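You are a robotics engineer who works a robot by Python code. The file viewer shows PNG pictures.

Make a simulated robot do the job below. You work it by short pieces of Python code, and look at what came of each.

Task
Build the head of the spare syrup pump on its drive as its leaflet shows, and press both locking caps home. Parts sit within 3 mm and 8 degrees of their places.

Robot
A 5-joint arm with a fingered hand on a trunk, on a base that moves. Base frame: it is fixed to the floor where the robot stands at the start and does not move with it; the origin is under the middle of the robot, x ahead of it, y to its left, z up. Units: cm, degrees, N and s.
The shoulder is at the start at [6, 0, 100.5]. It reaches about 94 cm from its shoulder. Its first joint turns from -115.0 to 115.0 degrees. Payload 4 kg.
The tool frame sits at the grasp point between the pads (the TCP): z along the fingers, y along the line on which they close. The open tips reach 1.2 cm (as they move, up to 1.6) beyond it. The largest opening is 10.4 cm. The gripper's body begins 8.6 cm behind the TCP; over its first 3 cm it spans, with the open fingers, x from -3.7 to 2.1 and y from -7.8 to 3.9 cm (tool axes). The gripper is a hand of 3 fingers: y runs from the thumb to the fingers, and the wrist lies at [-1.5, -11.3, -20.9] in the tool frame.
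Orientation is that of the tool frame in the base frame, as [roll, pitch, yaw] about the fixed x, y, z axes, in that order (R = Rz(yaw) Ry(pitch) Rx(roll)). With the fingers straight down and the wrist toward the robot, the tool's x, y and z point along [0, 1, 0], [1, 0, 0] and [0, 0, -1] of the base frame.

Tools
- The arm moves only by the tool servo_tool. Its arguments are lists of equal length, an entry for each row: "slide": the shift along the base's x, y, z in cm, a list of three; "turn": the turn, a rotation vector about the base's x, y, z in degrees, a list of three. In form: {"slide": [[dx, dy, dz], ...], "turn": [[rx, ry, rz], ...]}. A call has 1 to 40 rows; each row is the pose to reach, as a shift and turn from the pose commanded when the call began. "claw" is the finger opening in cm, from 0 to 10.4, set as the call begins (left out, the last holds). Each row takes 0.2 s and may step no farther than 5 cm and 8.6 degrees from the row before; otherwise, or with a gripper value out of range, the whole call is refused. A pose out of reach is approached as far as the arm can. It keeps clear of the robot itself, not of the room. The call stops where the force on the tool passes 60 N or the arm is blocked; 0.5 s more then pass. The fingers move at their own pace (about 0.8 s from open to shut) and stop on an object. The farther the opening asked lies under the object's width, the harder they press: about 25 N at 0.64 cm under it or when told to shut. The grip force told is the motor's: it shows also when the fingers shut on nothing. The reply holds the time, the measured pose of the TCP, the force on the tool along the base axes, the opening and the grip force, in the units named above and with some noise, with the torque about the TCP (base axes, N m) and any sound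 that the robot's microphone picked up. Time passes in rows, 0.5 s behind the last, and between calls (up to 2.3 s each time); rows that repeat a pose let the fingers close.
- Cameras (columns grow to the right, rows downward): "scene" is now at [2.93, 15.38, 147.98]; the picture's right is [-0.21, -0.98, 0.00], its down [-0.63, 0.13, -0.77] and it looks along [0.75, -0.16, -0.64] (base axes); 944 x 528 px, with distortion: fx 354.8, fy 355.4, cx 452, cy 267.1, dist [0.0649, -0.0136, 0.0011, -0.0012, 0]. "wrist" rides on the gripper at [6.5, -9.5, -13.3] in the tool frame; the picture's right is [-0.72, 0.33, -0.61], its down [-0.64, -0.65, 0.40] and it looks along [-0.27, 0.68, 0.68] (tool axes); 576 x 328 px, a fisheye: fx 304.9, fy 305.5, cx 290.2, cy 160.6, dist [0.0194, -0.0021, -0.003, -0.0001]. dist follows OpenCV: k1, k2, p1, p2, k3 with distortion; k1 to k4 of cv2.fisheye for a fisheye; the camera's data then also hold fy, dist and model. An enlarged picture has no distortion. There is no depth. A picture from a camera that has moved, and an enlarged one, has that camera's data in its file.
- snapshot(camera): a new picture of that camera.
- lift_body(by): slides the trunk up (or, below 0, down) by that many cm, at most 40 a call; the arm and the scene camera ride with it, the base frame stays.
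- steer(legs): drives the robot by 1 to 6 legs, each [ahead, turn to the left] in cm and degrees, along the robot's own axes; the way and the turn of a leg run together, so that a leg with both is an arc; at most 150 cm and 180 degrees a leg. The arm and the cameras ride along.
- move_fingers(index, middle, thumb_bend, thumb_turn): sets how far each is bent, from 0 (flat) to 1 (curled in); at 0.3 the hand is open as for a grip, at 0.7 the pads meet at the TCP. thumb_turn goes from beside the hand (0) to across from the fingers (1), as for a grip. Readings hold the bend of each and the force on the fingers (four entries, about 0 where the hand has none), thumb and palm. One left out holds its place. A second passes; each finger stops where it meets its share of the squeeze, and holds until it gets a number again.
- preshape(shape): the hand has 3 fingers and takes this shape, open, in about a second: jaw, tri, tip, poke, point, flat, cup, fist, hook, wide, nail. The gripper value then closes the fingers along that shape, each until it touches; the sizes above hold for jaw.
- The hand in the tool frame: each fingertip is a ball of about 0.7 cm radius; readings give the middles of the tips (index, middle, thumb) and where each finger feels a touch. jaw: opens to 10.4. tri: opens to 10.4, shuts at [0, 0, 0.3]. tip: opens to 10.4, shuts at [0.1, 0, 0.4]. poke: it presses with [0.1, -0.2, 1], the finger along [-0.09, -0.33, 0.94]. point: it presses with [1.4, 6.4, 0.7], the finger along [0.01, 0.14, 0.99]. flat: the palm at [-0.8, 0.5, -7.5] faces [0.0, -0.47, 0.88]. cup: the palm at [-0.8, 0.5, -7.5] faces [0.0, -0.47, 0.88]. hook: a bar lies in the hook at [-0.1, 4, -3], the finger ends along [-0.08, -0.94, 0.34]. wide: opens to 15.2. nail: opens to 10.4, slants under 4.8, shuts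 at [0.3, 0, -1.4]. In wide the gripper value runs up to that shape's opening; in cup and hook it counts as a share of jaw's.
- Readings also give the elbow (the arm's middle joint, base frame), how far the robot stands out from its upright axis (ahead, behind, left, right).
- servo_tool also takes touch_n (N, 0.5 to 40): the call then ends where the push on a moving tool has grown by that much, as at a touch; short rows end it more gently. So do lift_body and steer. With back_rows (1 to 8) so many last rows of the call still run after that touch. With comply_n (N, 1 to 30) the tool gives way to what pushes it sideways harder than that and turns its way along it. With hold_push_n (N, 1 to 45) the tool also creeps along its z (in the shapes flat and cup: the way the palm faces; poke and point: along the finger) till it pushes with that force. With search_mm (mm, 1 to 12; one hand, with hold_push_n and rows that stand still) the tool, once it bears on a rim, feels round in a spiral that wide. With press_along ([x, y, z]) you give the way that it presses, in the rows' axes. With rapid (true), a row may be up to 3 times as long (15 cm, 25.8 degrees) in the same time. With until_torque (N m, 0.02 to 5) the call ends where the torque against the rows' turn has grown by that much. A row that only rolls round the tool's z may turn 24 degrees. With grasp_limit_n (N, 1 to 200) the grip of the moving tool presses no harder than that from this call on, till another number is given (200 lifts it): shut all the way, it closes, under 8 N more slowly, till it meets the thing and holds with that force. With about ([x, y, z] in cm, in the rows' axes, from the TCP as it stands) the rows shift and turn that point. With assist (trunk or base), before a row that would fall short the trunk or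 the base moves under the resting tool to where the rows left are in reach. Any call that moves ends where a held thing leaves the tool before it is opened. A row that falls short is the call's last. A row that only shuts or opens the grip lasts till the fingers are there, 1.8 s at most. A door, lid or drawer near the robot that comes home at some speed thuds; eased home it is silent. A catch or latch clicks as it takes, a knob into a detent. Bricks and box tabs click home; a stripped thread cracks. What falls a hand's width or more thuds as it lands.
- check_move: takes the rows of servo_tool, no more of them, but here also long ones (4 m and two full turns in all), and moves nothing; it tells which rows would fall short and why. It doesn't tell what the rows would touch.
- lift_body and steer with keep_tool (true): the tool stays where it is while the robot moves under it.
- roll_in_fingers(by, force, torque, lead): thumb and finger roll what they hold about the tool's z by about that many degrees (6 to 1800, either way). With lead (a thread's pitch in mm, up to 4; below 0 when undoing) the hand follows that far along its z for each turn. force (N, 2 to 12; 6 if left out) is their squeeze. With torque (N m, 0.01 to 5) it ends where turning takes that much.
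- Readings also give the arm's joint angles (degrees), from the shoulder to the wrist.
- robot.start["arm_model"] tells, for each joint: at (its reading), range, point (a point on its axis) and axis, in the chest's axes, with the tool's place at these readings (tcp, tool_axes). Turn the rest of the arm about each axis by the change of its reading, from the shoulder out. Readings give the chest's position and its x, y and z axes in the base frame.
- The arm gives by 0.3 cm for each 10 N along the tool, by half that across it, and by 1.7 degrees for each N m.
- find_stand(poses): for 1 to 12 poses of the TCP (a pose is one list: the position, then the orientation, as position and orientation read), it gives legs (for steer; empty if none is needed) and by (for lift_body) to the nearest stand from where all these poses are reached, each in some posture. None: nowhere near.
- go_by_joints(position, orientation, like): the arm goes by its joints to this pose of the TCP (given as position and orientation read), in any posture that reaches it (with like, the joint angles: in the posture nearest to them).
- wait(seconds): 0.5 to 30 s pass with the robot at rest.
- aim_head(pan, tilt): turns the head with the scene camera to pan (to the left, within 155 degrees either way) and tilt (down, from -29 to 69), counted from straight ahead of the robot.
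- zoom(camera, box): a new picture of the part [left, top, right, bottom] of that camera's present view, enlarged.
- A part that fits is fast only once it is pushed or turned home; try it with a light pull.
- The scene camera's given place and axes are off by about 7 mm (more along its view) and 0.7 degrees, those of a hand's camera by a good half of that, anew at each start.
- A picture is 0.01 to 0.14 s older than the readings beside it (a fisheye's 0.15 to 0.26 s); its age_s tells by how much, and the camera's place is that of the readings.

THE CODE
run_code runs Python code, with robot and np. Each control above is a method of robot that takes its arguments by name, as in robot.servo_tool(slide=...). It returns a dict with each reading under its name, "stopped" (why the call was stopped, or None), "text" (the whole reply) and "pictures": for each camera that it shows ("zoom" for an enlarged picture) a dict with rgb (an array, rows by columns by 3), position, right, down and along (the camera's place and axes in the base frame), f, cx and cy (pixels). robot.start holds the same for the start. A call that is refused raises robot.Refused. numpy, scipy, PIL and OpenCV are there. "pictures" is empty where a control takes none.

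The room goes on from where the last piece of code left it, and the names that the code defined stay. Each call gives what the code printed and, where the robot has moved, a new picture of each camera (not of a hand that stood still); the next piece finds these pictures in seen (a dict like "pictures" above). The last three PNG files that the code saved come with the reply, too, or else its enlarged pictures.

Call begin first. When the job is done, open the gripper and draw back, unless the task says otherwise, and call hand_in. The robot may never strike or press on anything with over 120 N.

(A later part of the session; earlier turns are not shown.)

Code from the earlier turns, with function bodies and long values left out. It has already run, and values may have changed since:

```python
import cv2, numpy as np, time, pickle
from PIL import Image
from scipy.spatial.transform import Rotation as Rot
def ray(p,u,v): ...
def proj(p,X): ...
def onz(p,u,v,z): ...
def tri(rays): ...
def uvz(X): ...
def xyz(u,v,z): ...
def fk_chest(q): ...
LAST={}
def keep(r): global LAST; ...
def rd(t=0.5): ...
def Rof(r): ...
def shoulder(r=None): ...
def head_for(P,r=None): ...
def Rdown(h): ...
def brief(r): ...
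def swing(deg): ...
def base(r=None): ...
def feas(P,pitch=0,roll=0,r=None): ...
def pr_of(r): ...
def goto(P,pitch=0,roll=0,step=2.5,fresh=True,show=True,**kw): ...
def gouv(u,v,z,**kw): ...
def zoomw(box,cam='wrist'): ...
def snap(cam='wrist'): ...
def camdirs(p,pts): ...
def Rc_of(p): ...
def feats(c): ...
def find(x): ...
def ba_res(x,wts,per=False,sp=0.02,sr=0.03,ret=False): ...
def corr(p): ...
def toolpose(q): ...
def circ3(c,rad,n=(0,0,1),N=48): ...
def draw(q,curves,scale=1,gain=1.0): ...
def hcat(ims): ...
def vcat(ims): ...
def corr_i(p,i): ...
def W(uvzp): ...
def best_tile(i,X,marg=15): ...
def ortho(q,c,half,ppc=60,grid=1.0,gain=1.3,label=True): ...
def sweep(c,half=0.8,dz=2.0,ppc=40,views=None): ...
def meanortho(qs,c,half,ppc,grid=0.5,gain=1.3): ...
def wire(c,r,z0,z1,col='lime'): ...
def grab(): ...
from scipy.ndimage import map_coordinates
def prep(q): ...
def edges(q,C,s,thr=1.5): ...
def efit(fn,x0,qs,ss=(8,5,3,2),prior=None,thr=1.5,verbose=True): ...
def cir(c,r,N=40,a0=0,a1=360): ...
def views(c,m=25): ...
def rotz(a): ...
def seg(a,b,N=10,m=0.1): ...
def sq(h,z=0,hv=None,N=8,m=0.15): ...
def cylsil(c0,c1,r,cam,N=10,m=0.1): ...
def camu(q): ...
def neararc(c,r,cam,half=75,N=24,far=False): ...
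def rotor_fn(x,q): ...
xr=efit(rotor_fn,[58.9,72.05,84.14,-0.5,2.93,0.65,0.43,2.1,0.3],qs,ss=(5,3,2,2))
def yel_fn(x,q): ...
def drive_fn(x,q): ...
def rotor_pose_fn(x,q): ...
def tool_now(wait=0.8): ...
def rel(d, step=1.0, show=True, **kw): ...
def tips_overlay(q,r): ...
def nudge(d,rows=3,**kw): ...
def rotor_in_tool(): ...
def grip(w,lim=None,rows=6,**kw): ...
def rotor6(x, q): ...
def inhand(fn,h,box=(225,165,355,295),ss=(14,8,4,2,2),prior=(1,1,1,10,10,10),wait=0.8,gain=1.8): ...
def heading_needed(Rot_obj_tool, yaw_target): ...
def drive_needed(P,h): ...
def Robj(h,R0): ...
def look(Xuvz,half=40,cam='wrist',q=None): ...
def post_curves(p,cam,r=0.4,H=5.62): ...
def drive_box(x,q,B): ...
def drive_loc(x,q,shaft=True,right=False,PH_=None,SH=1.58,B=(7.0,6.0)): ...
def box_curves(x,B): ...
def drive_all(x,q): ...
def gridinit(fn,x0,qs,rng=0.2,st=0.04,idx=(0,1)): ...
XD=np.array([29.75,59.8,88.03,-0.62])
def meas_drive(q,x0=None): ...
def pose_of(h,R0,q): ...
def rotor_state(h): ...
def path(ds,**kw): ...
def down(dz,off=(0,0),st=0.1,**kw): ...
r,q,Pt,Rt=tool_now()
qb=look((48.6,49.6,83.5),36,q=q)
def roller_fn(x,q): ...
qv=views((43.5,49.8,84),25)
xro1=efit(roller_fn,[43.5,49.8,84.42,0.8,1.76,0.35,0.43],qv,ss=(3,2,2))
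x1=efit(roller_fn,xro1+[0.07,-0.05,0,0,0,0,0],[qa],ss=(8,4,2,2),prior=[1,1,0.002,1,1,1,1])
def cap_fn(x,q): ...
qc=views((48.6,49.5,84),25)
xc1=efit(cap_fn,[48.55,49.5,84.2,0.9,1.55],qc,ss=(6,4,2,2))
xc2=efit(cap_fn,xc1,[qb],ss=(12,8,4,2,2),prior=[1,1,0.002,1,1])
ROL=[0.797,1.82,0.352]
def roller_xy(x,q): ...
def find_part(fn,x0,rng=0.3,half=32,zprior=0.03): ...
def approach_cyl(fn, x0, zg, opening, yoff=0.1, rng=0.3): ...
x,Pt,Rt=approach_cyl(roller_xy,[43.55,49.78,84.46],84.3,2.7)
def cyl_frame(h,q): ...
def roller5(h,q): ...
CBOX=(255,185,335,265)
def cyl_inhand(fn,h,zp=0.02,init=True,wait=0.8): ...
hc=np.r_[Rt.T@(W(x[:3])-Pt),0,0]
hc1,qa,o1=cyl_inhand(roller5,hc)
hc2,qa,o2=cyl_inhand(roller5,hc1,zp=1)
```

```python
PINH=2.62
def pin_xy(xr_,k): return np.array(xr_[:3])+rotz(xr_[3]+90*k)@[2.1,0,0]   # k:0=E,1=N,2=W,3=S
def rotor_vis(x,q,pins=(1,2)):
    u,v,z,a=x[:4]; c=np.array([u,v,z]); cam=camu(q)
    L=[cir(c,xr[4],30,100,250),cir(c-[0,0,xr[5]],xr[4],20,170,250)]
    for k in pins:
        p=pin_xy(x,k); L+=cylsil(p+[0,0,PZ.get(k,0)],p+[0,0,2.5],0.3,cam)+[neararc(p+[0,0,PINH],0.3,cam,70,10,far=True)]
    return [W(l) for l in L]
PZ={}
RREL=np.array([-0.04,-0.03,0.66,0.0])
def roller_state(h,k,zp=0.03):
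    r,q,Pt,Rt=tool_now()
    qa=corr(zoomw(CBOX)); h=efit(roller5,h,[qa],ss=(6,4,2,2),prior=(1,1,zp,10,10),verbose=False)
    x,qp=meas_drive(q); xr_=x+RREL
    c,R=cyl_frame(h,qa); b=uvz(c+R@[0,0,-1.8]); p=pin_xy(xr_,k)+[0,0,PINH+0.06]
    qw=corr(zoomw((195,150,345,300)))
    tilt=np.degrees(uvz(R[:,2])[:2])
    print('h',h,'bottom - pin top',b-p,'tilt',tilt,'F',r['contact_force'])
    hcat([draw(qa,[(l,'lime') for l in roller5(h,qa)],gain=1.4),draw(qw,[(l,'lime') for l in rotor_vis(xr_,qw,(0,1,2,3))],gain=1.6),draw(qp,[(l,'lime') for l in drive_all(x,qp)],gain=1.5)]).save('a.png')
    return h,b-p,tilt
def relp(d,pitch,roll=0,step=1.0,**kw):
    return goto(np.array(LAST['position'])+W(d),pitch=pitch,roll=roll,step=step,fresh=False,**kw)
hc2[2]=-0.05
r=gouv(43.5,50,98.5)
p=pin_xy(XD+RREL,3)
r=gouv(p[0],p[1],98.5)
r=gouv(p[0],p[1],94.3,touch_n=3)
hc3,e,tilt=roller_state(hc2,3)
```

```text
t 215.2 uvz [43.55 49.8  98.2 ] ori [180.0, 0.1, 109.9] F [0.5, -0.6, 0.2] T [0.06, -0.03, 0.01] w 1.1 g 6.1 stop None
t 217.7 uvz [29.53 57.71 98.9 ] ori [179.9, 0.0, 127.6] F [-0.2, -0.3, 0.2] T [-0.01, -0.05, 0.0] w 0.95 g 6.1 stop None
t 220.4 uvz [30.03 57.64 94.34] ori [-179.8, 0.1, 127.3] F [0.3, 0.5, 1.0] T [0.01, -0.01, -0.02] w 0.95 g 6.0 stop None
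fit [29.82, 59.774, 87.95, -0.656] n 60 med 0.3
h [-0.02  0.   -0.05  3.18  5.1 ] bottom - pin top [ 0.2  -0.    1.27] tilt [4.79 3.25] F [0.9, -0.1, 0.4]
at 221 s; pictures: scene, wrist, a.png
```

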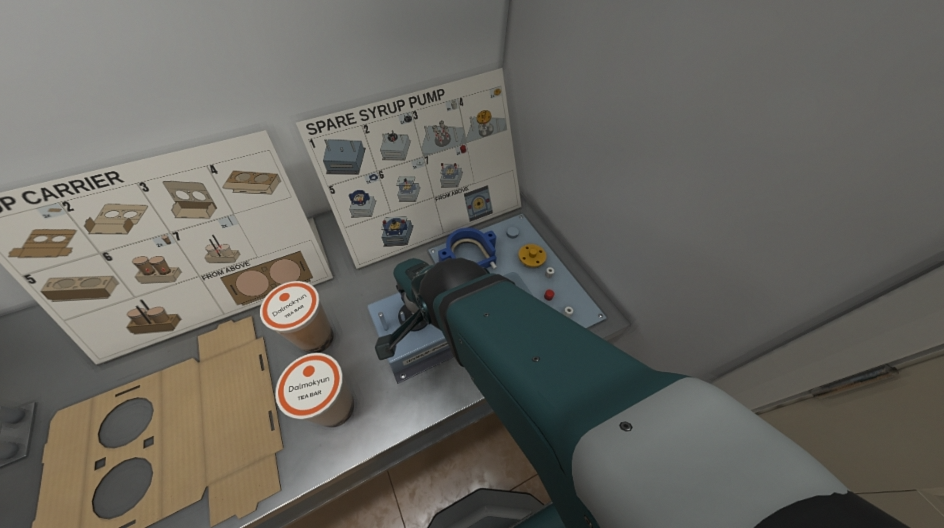

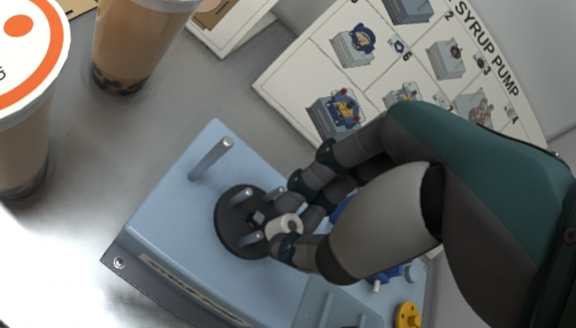

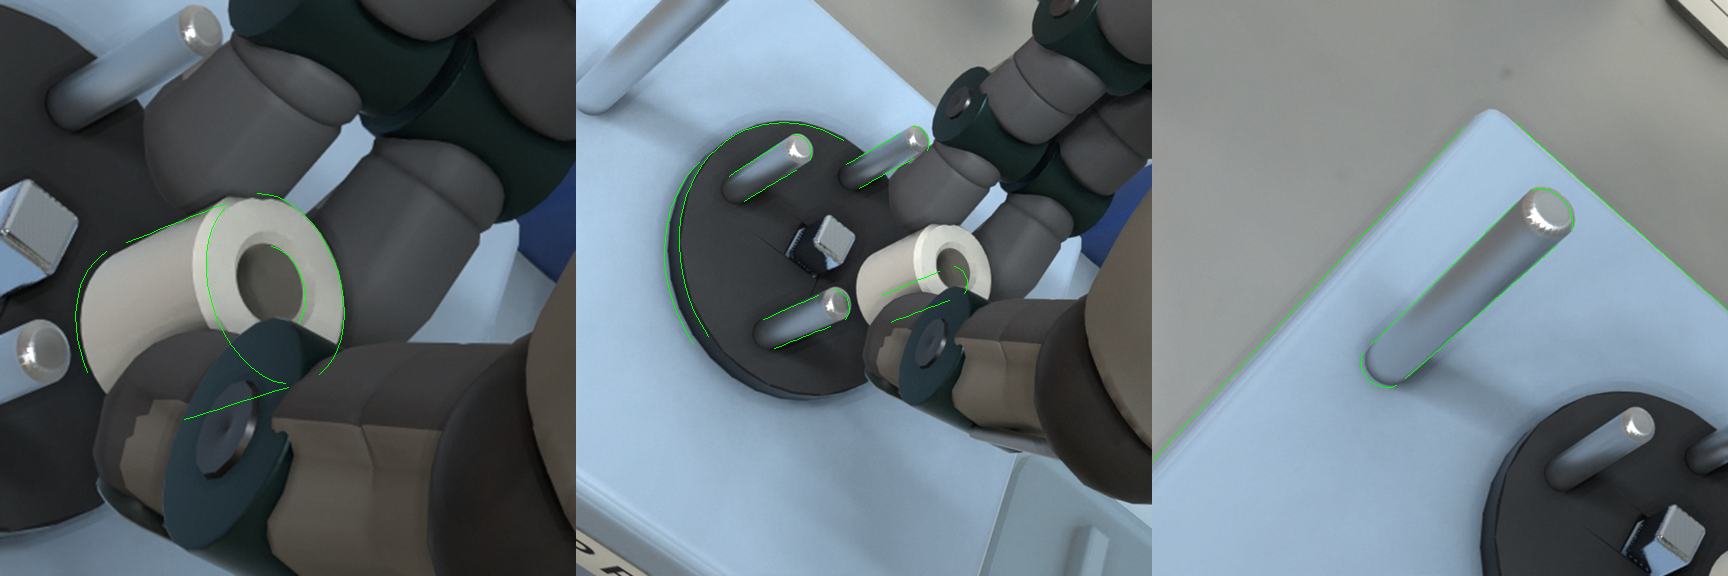

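```python
def roller5(h,q):
    c,R=cyl_frame(h,q); cam=R.T@(q['position']-c); Rr=0.797; a=np.degrees(np.arctan2(cam[1],cam[0]))
    L=[cir((0,0,-0.06),Rr,16,a+130,a+215),cir((0,0,-1.72),Rr,14,a-80,a+5),cir((0,0,-0.08),0.352,20,a+110,a+270),cir((0,0,-0.07),Rr,14,a-75,a+0),cir((0,0,-0.0),0.43,12,a+130,a+230)]
    s=cylsil((0,0,-0.1),(0,0,-1.7),Rr,cam,14); L+=[max(s,key=lambda l:l[0][1]+l[0][0]*-0.0)] 
    return [l@R.T+c for l in L]
def score(fn,x,q):
    sm=prep(q); s=[]
    if 'gr' not in q: q['gr']=np.gradient(sm,axis=(0,1))
    gy,gx=q['gr']
    for C in fn(x,q):
        uv=proj(q,C).reshape(-1,2); t=np.gradient(uv,axis=0); t/=np.linalg.norm(t,axis=1)[:,None]+1e-9
        g=np.stack([map_coordinates(gx[...,c],uv.T[::-1],order=1)*-t[:,1]+map_coordinates(gy[...,c],uv.T[::-1],order=1)*t[:,0] for c in range(3)],1)
        s.append(np.sqrt(np.linalg.norm(g,axis=1)))
    return np.concatenate(s).mean()
def fit_cyl(fn,h,qa,zp=0.03):
    best=None
    for dt in [(0,0),(3,0),(-3,0),(0,3),(0,-3)]:
        h0=np.array(h,float); h0[3:5]+=dt
        h0=gridinit(fn,h0,[qa],0.12,0.03)
        h1=efit(fn,h0,[qa],ss=(6,4,2,2),prior=(1,1,zp,10,10),verbose=False); s=score(fn,h1,qa)
        if best is None or s>best[0]: best=(s,h1)
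    return best[1]
def roller_state(h,k,zp=0.03,pins=(1,2,3),x0=None):
    r,q,Pt,Rt=tool_now()
    qa=corr(zoomw(CBOX)); h=fit_cyl(roller5,h,qa,zp)
    qw=look((29.3,59.8,89.5),58,q=q); fn=lambda x,q:rotor_vis(x,q,pins)
    x=gridinit(fn,XD+RREL,[qw],0.24,0.03); xr_=efit(fn,x,[qw],ss=(5,3,2,2),prior=[1,1,0.06,0.5],thr=0.8)
    c,R=cyl_frame(h,qa); b=uvz(c+R@[0,0,-1.8]); p=pin_xy(xr_,k)+[0,0,PINH+0.06]
    tilt=np.degrees(uvz(R[:,2])[:2])
    print('h',h,'bottom - pin top',b-p,'tilt',tilt,'F',r['contact_force'])
    hcat([draw(qa,[(l,'lime') for l in roller5(h,qa)],gain=1.4),draw(qw,[(l,'lime') for l in fn(xr_,qw)],gain=1.6)]).save('a.png')
    return h,b-p,tilt
hc3,e,tilt=roller_state(hc2,3)
```

```text
fit [29.8, 59.843, 88.563, -0.582] n 96 med 0.29
h [ 0.05 -0.   -0.03  0.77 -0.8 ] bottom - pin top [ 0.29 -0.03  1.29] tilt [-1.11  0.86] F [-0.4, -0.6, 0.8]
at 222 s; pictures: scene, wrist, a.png
```

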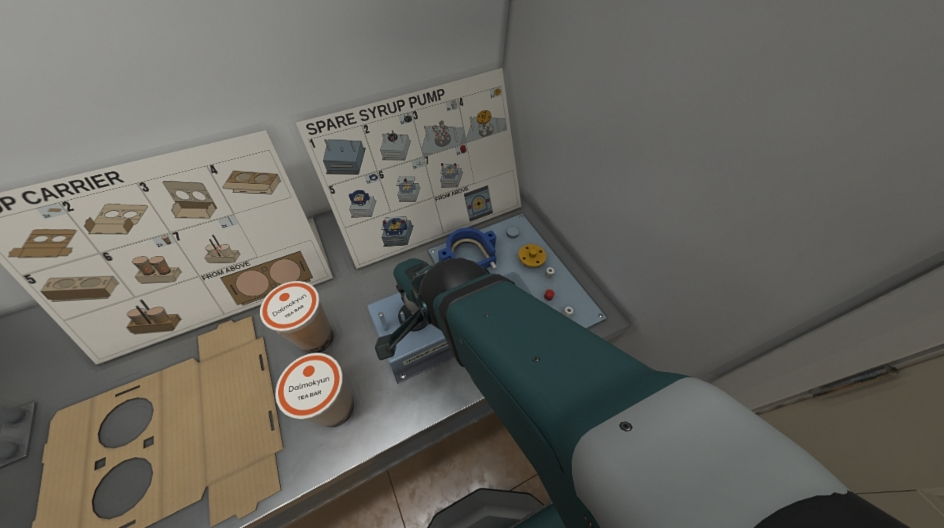

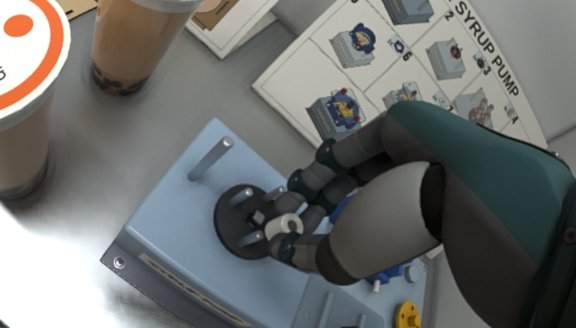

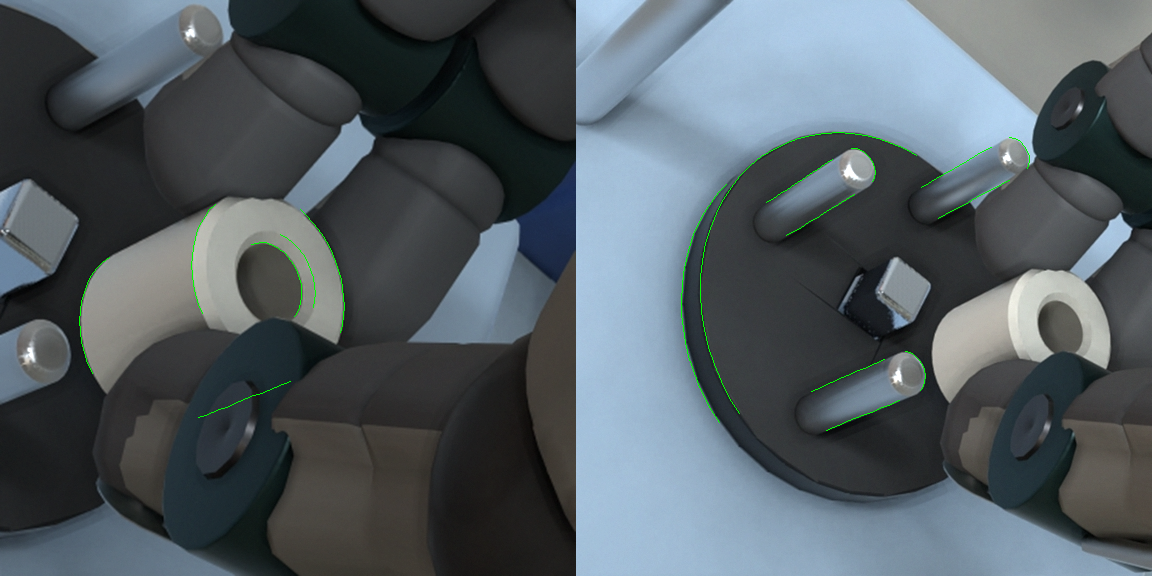

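```python
def roller5(h,q):
    c,R=cyl_frame(h,q); cam=R.T@(q['position']-c); Rr=0.797; a=np.degrees(np.arctan2(cam[1],cam[0]))
    L=[cir((0,0,-0.06),Rr,16,a+130,a+215),cir((0,0,-1.72),Rr,14,a-80,a+5),cir((0,0,-0.08),0.352,20,a+110,a+270),cir((0,0,-0.07),Rr,14,a-75,a+0),cir((0,0,-0.0),0.43,12,a+130,a+230)]
    s=cylsil((0,0,-0.1),(0,0,-1.7),Rr,cam,14); L+=[min(s,key=lambda l:l[0][1])] 
    return [l@R.T+c for l in L]
PINH=2.56
r=path([(-e[0],-e[1],0),(-e[0],-e[1],(0.4-e[2])/2),(-e[0],-e[1],0.4-e[2]),(-e[0],-e[1],0.4-e[2])],touch_n=3)
hc3,e,tilt=roller_state(hc3,3)
```

```text
t 223.0 uvz [29.67 57.75 93.37] ori [-179.9, 0.0, 127.4] F [0.1, -0.5, 0.8] T [0.02, 0.01, 0.0] w 0.95 g 6.5 stop None
fit [29.797, 59.763, 88.707, -0.7] n 85 med 0.19
h [ 0.05  0.01 -0.02  0.56 -0.71] bottom - pin top [-0.01  0.13  0.23] tilt [-0.72  0.49] F [1.0, -0.6, 0.2]
at 224 s; pictures: scene, wrist, a.png
```

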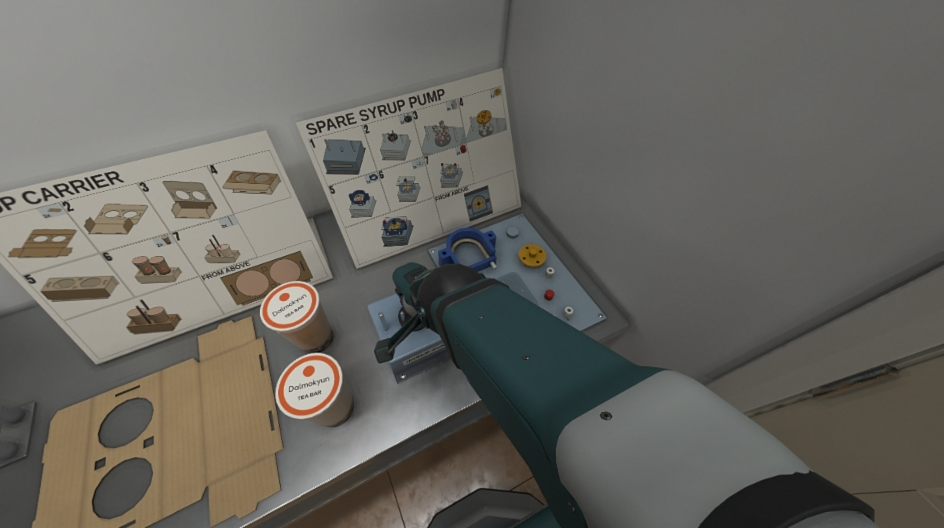

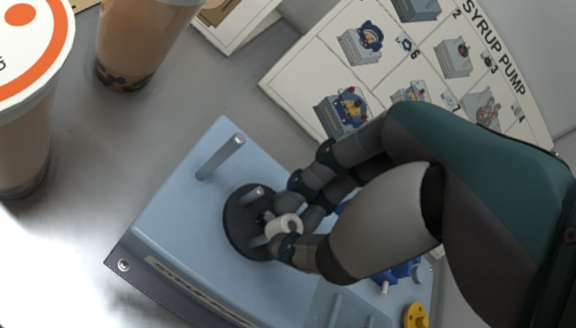

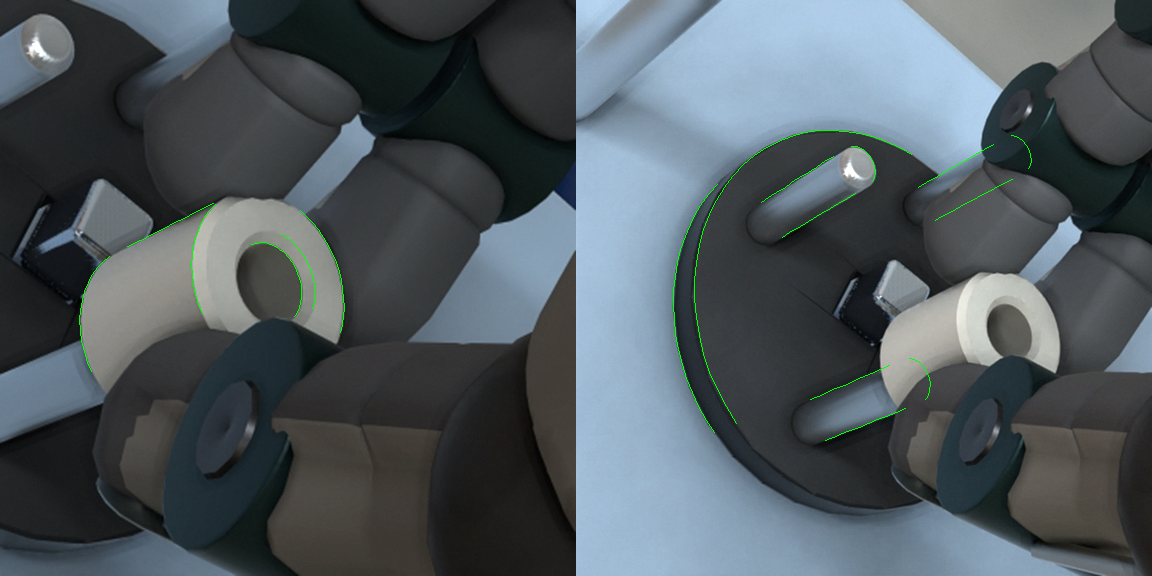

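```python
r=nudge((0,-0.1,0)); 
hc3,e,tilt=roller_state(hc3,3,pins=(2,3))
r=down(1.3,off=(-e[0]*0.6,-e[1]*0.6),st=0.08,touch_n=2.5)
hc3,e,tilt=roller_state(hc3,3,pins=(2,),zp=0.2)
```

```text
fit [29.66, 59.707, 88.719, -0.85] n 74 med 0.22
h [ 0.04  0.02 -0.01  0.67 -0.67] bottom - pin top [-0.04  0.07  0.2 ] tilt [-0.59  0.74] F [0.0, 0.2, -0.1]
t 229.1 uvz [29.58 57.67 92.08] ori [180.0, -0.1, 127.5] F [0.3, -0.1, 0.1] T [0.0, 0.02, 0.02] w 1.08 g 4.3 stop None
fit [29.806, 59.633, 88.703, -1.175] n 56 med 0.19
h [-0.01  0.06  0.    2.42  0.32] bottom - pin top [-0.01  0.06 -1.17] tilt [0.27 2.46] F [0.0, 0.3, -0.2]
at 230 s; pictures: scene, wrist, a.png
```

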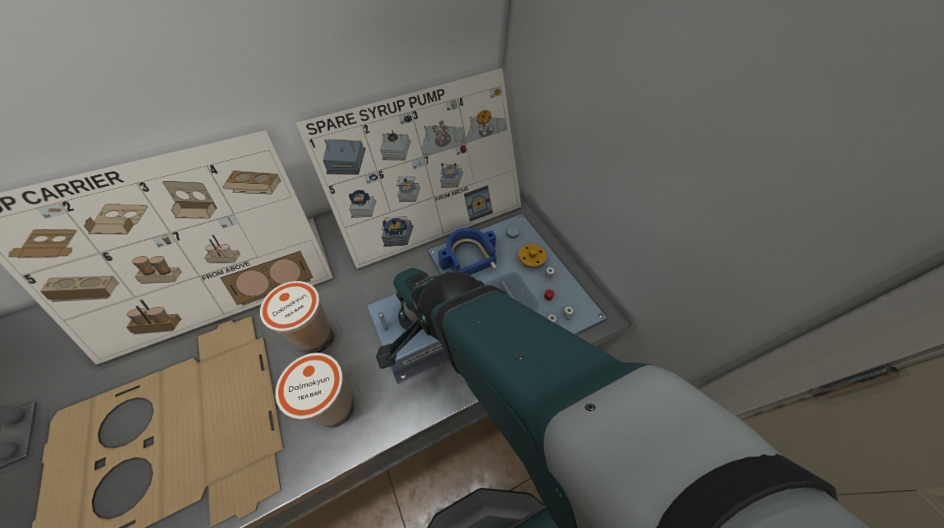

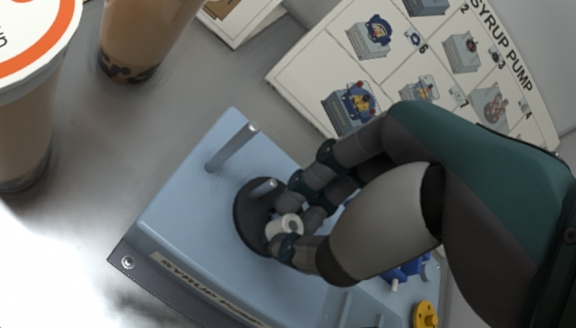

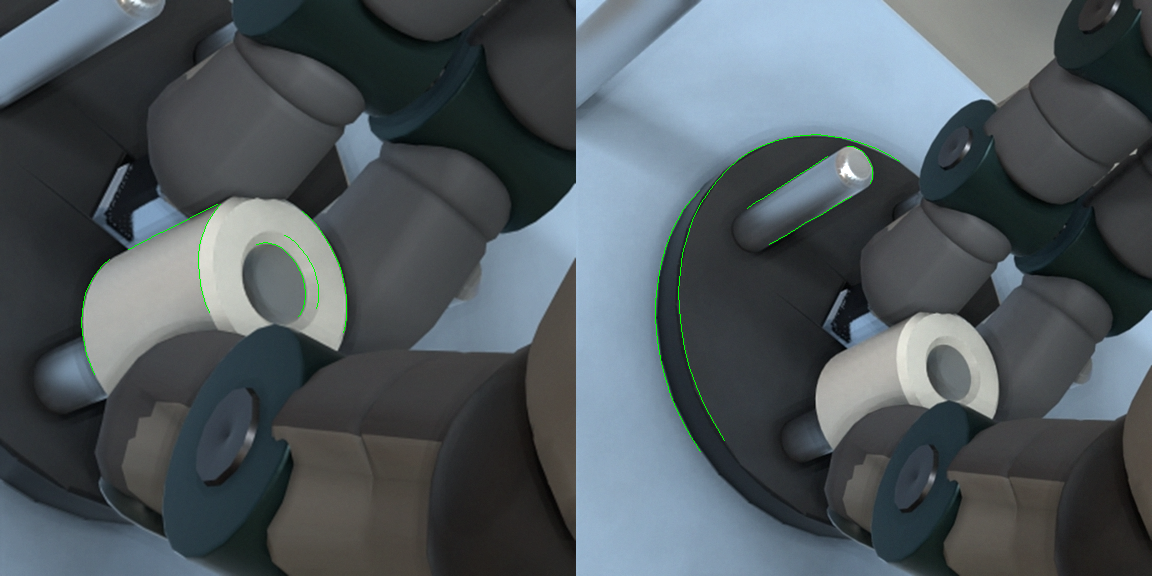

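```python
r=down(0.8,st=0.1,touch_n=2.5)
r=grip(2.2)
r=rel((0,0,6),step=0.8)
r,q,Pt,Rt=tool_now()
qw=look((29.6,59.5,89.5),55,q=q)
p=pin_xy(XD+RREL,3)
draw(qw,wire(p,0.8,p[2],p[2]+1.8),gain=1.5).save('a.png')
```

```text
t 231.9 uvz [29.65 57.58 91.25] ori [-180.0, 0.0, 127.3] F [-0.2, -0.1, 0.2] T [0.0, 0.02, 0.0] w 0.99 g 5.7 stop None
t 233.8 uvz [29.65 57.58 91.25] ori [-180.0, 0.0, 127.3] F [0.6, -0.7, -0.4] T [0.03, 0.0, -0.01] w 2.19 g 0.2 stop None
  tips [[0.86, 1.78, 0.39], [-0.8, 1.81, 0.4], [-0.04, -1.85, 0.32]] ff [0.0, 0.1, 0.1, 0.1, 0.0, 0.0]
t 235.8 uvz [29.46 57.42 97.16] ori [-180.0, 0.0, 127.5] F [-0.1, 0.2, -0.4] T [-0.03, -0.01, -0.03] w 2.19 g 0.0 stop None
at 237 s; pictures: scene, wrist, a.png
```

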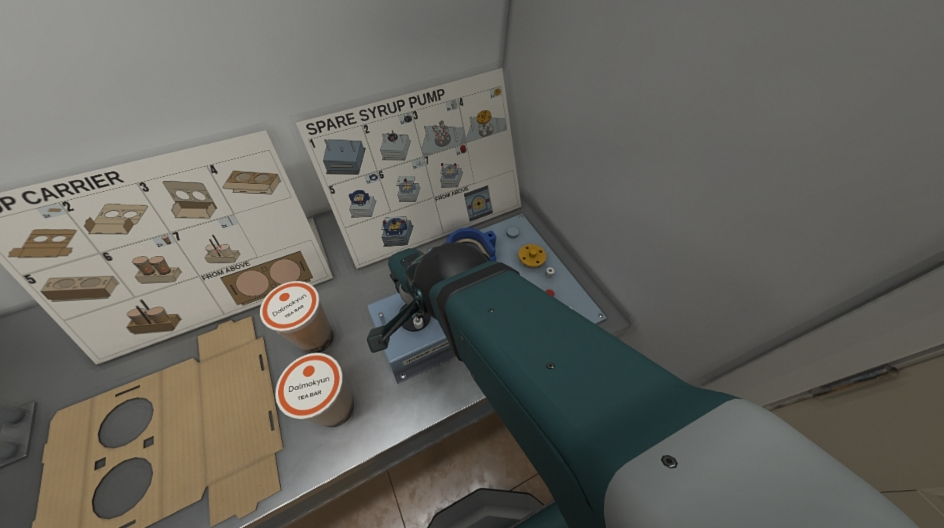

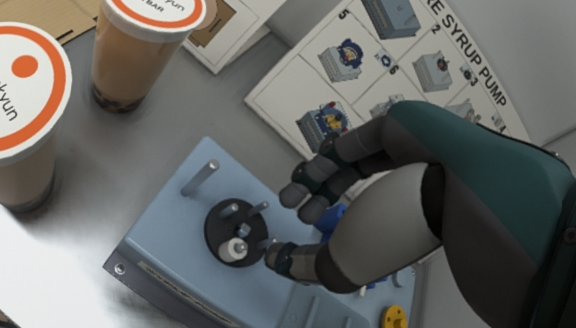

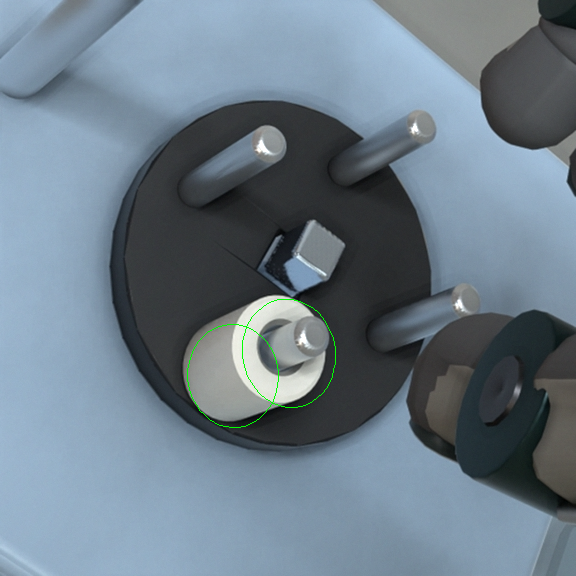

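```python
r=gouv(29.6,57,99)
r=gouv(58,55,96,claw=9)
r,q,Pt,Rt=tool_now(1.2)
qa=look((55.5,49.8,84),55,q=q); qb=look((58,57,84),55,q=q)
hcat([ortho(qa,(55.5,50,84.46),(4,3),90),ortho(qb,(58,56.5,84.46),(3.5,4),70)]).save('a.png')
```

```text
t 237.7 uvz [29.65 57.28 98.9 ] ori [-180.0, 0.1, 127.5] F [-0.2, 0.3, -0.7] T [-0.02, 0.0, -0.02] w 2.19 g 0.0 stop None
t 241.1 uvz [58.1  54.74 96.2 ] ori [180.0, 0.1, 97.2] F [-0.6, -0.3, 0.2] T [0.03, 0.01, 0.01] w 9.29 g 0.1 stop None
at 242 s; pictures: scene, wrist, a.png
```

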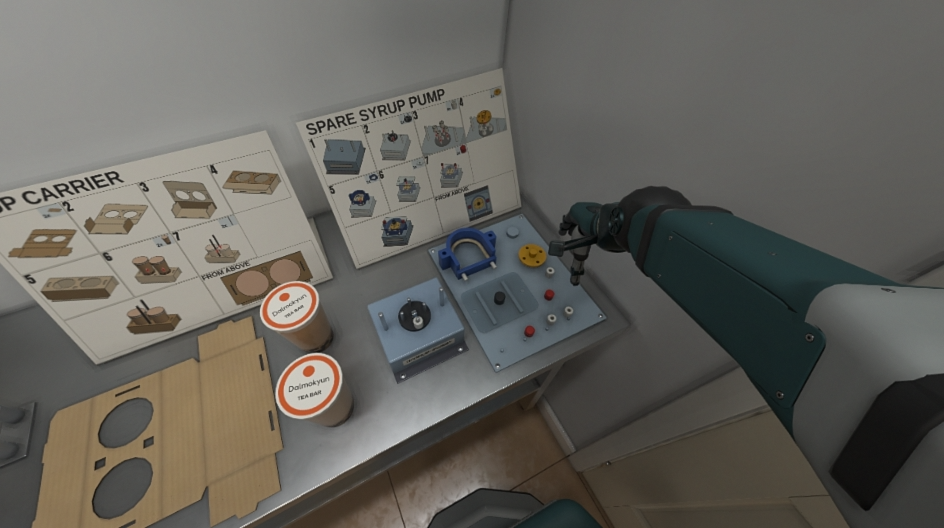

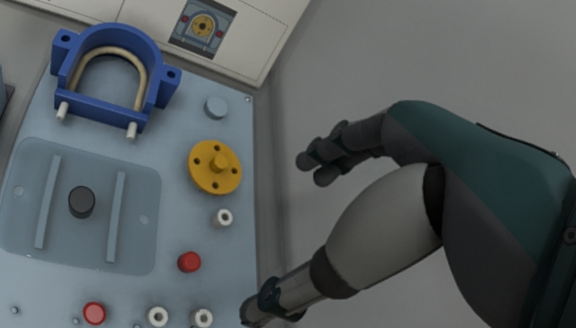

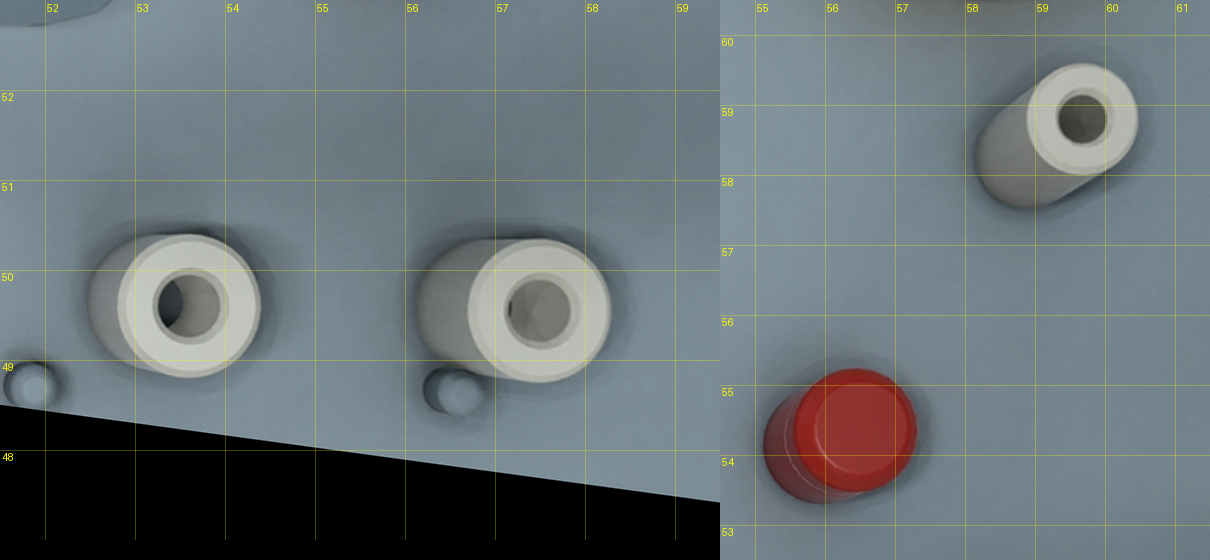

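```python
def roller_xy(x,q):
    c=np.array(x[:3]); cam=camu(q); R,H,r1=ROL
    L=[neararc(c-[0,0,0.06],R,cam,80,20,far=True),neararc(c-[0,0,0.07],R,cam,70,20),neararc(c-[0,0,0.08],r1,cam,80,14,far=True)]+cylsil(c-[0,0,0.1],c-[0,0,H-0.1],R,cam,8)
    return [W(l) for l in L]
def pick_roller(u,v,zg=84.32):
    gouv(u,v,94,claw=2.7)
    x,Pt,Rt=approach_cyl(roller_xy,[u,v,84.46],zg,2.7,yoff=0.03)
    o0=Image.open('a.png').copy()
    hc=np.r_[Rt.T@(W(x[:3])-Pt),0,0]
    assert np.hypot(hc[0],hc[1])<0.25 and abs(hc[2])<0.4
    r=grip(0,6); assert r['gripper_width']>0.7
    r=rel((0,0,3),step=0.6)
    r=rd(0.8); qa=corr(zoomw(CBOX)); hc[:2]=0; hc[2]+=0.04; hc=fit_cyl(roller5,hc,qa,0.03); print('in hand',hc)
    hcat([o0,draw(qa,[(l,'lime') for l in roller5(hc,qa)],gain=1.4)]).save('a.png')
    return hc
hc=pick_roller(53.6,49.6)
```

```text
t 243.9 uvz [53.64 49.83 93.88] ori [179.7, 0.0, 98.6] F [0.1, -0.4, -0.4] T [0.0, 0.0, 0.02] w 3.72 g 3.2 stop None
t 245.5 uvz [53.45 49.54 88.94] ori [-180.0, 0.1, 98.7] F [-0.3, 0.6, -0.5] T [0.0, 0.04, -0.01] w 2.79 g 0.2 stop None
fit [53.662, 49.644, 84.447] n 57 med 0.18
t 248.6 uvz [53.47 49.33 84.56] ori [-180.0, 0.1, 98.7] F [-0.7, 0.3, 0.6] T [-0.01, 0.05, -0.02] w 2.79 g 0.0 stop None
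fit [53.618, 49.539, 84.443] n 55 med 0.2
part in tool [-0.04  0.06  0.06] d [ 0.05  0.01 -0.2 ]
fit [53.725, 49.661, 84.452] n 62 med 0.17
part in tool [-0.04  0.15 -0.15] d [0.09 0.08 0.01]
fit [53.558, 49.605, 84.439] n 55 med 0.2
part in tool [-0.04  0.02 -0.18] d [ 0.03 -0.03  0.04]
t 254.6 uvz [53.52 49.64 84.37] ori [-180.0, 0.1, 98.7] F [0.0, 0.0, 0.4] T [0.02, 0.0, 0.0] w 0.96 g 5.3 stop None
  tips [[0.94, 1.11, 0.38], [-0.82, 1.07, 0.3], [0.01, -1.33, 0.32]] ff [1.8, 3.3, 0.0, 0.0, 4.6, 0.1]
t 256.1 uvz [53.54 49.61 87.23] ori [-180.0, 0.2, 98.7] F [0.4, 0.2, -0.3] T [-0.01, -0.01, 0.02] w 0.91 g 6.0 stop None
in hand [-0.05  0.05 -0.13  0.23  0.28]
at 257 s; pictures: scene, wrist, a.png
```

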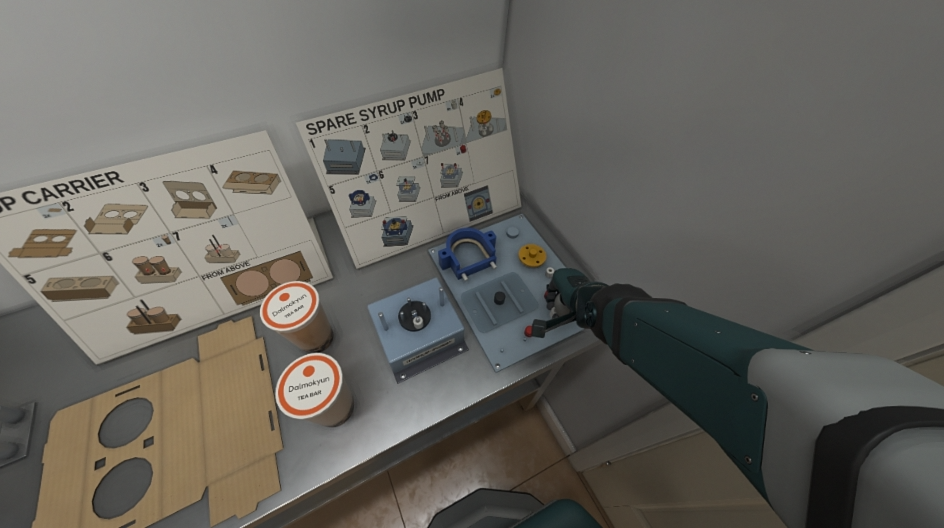

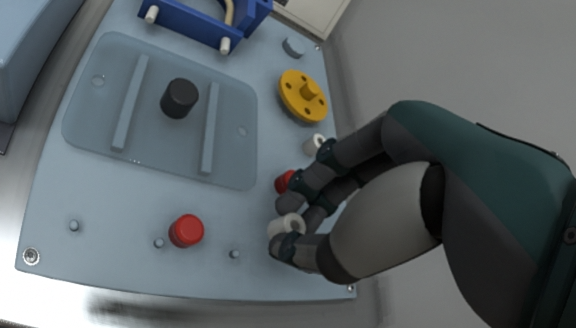

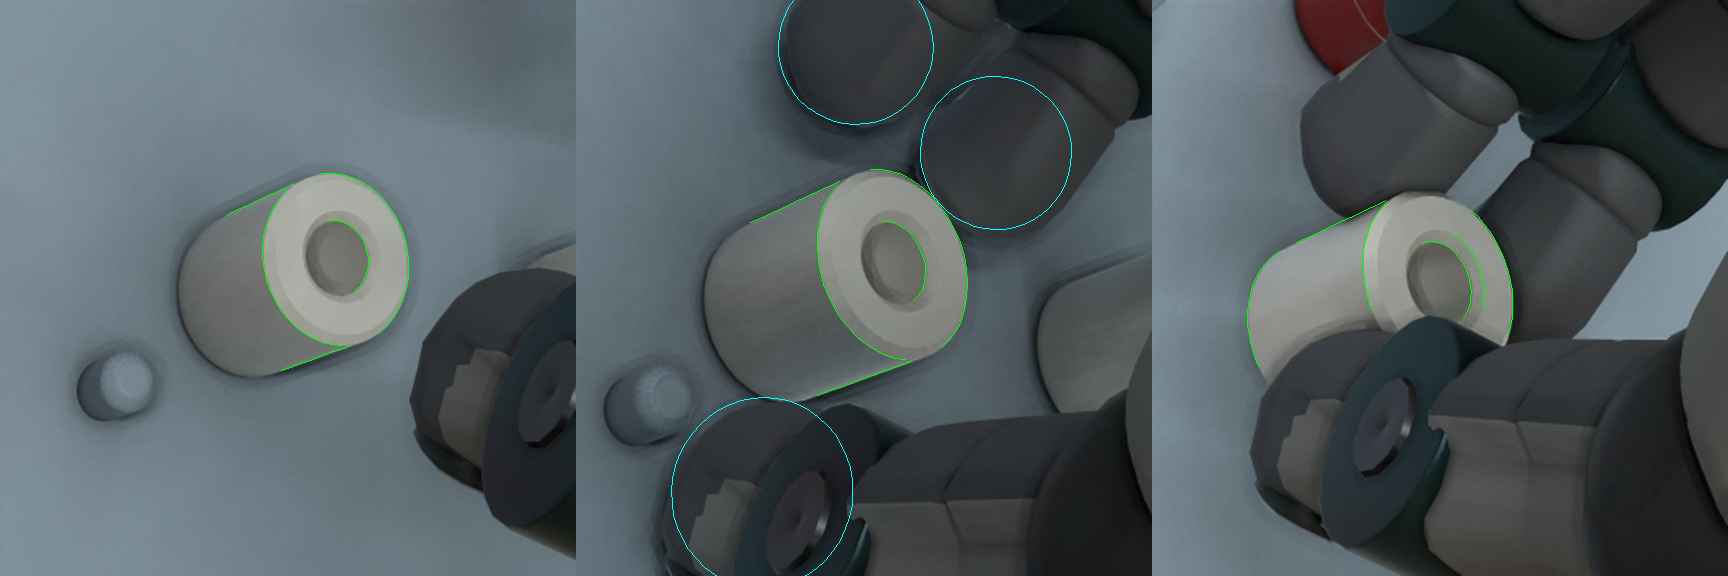

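```python
def over_pin(hc,k,pins1,pins2):
    u,v,z=uvz(LAST['position']); gouv(u,v,98.5)
    p=pin_xy(XD+RREL,k)
    gouv(p[0],p[1],98.5); gouv(p[0],p[1],94.3,touch_n=3)
    hc,e,tilt=roller_state(hc,k,pins=pins1); o=Image.open('a.png').copy()
    assert np.hypot(e[0],e[1])<0.6 and 0.8<e[2]<1.8
    path([(-e[0],-e[1],0),(-e[0],-e[1],(0.35-e[2])/2),(-e[0],-e[1],0.35-e[2]),(-e[0],-e[1],0.35-e[2])],touch_n=3)
    hc,e,tilt=roller_state(hc,k,pins=pins2)
    if np.hypot(e[0],e[1])>0.07:
        nudge((-e[0]*0.85,-e[1]*0.85,0)); hc,e,tilt=roller_state(hc,k,pins=pins2)
    vcat([o,Image.open('a.png').copy()]).save('a.png')
    return hc,e
PZ={3:2.0}
hc,e=over_pin(hc,0,(0,1,2,3),(1,2,3))
```

```text
t 259.4 uvz [53.62 49.48 98.58] ori [-180.0, 0.2, 98.7] F [0.3, 0.3, 0.5] T [-0.02, -0.01, 0.0] w 0.9 g 6.3 stop None
t 262.4 uvz [31.8  59.62 98.49] ori [-179.9, -0.2, 125.0] F [-0.3, 0.3, -0.2] T [0.0, 0.02, 0.0] w 0.87 g 6.1 stop None
t 265.0 uvz [31.85 59.69 94.3 ] ori [179.9, -0.2, 124.9] F [0.3, -0.6, -0.1] T [-0.01, 0.0, 0.01] w 0.87 g 6.2 stop None
fit [29.694, 59.877, 88.698, -0.772] n 118 med 0.2
h [-0.06  0.08 -0.13  1.67  0.63] bottom - pin top [0.04 0.05 1.27] tilt [0.94 1.62] F [0.2, -0.3, 1.1]
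t 267.0 uvz [31.79 59.71 93.31] ori [-180.0, -0.2, 124.9] F [0.5, 0.9, 0.3] T [-0.01, 0.02, 0.0] w 0.87 g 6.4 stop None
fit [29.851, 59.77, 88.648, -0.763] n 103 med 0.19
h [-0.06  0.08 -0.12  1.65  0.59] bottom - pin top [0.05 0.14 0.34] tilt [0.79 1.56] F [0.4, 0.2, -0.7]
fit [29.796, 59.742, 88.764, -0.748] n 99 med 0.21
h [-0.06  0.08 -0.12  1.66  0.59] bottom - pin top [ 0.08 -0.01  0.37] tilt [0.88 1.68] F [-0.5, 0.3, -1.0]
at 269 s; pictures: scene, wrist, a.png
```

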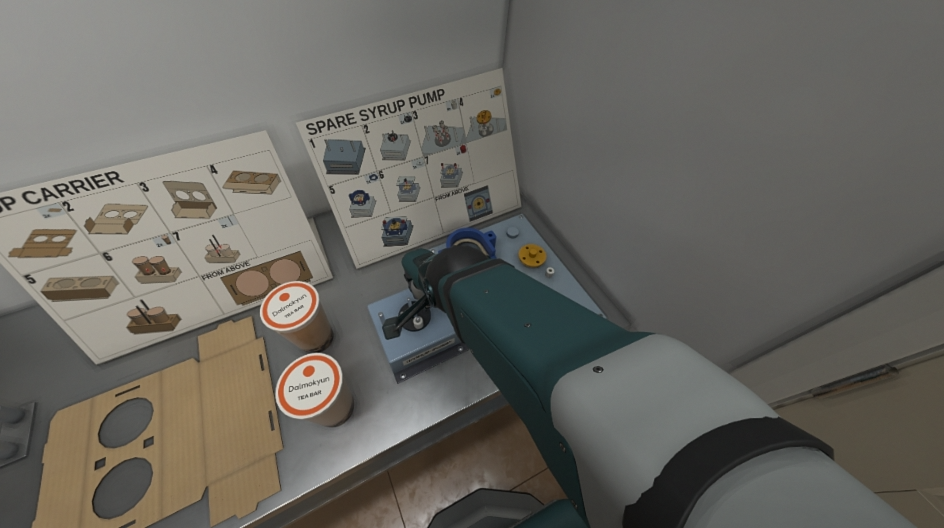

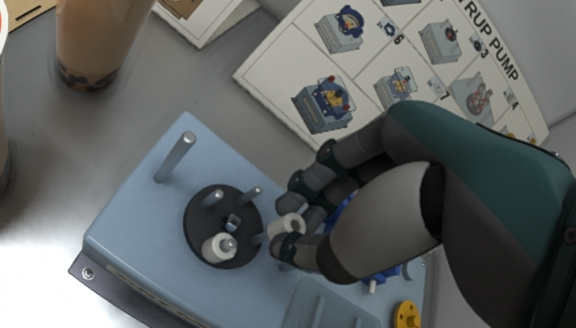

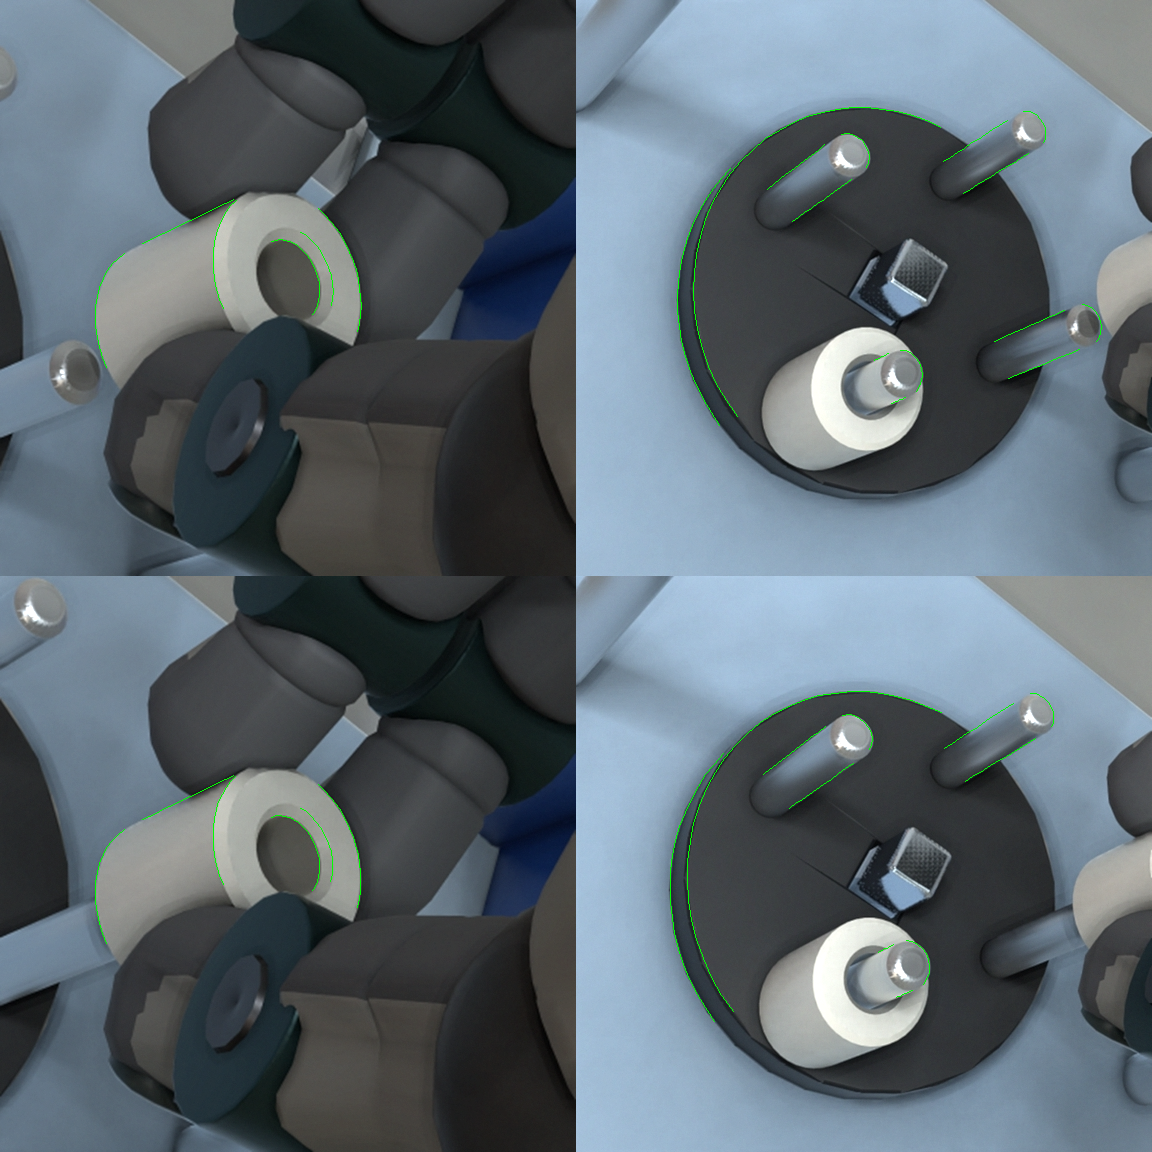

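```python
def slide_on(hc,e,k,pins,depth=1.95):
    r=down(1.0+e[2],off=(-e[0]*0.7,-e[1]*0.7),st=0.08,touch_n=2.5)
    hc,e,tilt=roller_state(hc,k,pins=pins,zp=0.3); o=Image.open('a.png').copy()
    if r['stopped'] or e[2]>-0.7 or np.hypot(e[0],e[1])>0.25 or np.hypot(*tilt)>7:
        print('NOT ON'); return hc,e,False
    r=down(depth+e[2],st=0.1,touch_n=2.5)
    r=grip(2.2)
    r=rel((0,0,6),step=0.8)
    r,q,Pt,Rt=tool_now()
    qw=look((29.6,59.5,89.5),55,q=q)
    hcat([o,draw(qw,[],gain=1.5)]).save('a.png')
    return hc,e,True
hc,e,ok=slide_on(hc,e,0,(1,2,3))
```

```text
t 273.3 uvz [31.85 59.68 92.  ] ori [179.9, -0.2, 124.9] F [0.0, -0.5, 0.4] T [0.01, 0.02, -0.02] w 0.87 g 6.0 stop None
fit [29.713, 59.828, 88.738, 0.257] n 102 med 0.19
h [-0.04  0.08 -0.13  1.82  0.58] bottom - pin top [ 0.    0.01 -0.97] tilt [0.8  1.81] F [-1.0, 0.7, 0.4]
t 276.3 uvz [31.84 59.71 90.99] ori [-180.0, -0.1, 124.9] F [0.1, 1.2, 0.7] T [-0.04, -0.01, -0.01] w 0.99 g 5.9 stop None
t 278.3 uvz [31.84 59.77 91.04] ori [-180.0, -0.2, 124.9] F [0.7, 0.4, -0.8] T [0.01, -0.02, -0.01] w 2.21 g 0.1 stop None
  tips [[0.87, 1.79, 0.43], [-0.91, 1.93, 0.4], [-0.13, -1.93, 0.27]] ff [0.0, 0.0, 0.0, 0.0, 0.1, 0.1]
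t 280.3 uvz [31.86 59.68 97.12] ori [-180.0, 0.1, 125.4] F [-0.5, 0.2, -0.6] T [0.04, -0.02, 0.0] w 2.21 g 0.0 stop None
at 281 s; pictures: scene, wrist, a.png
```

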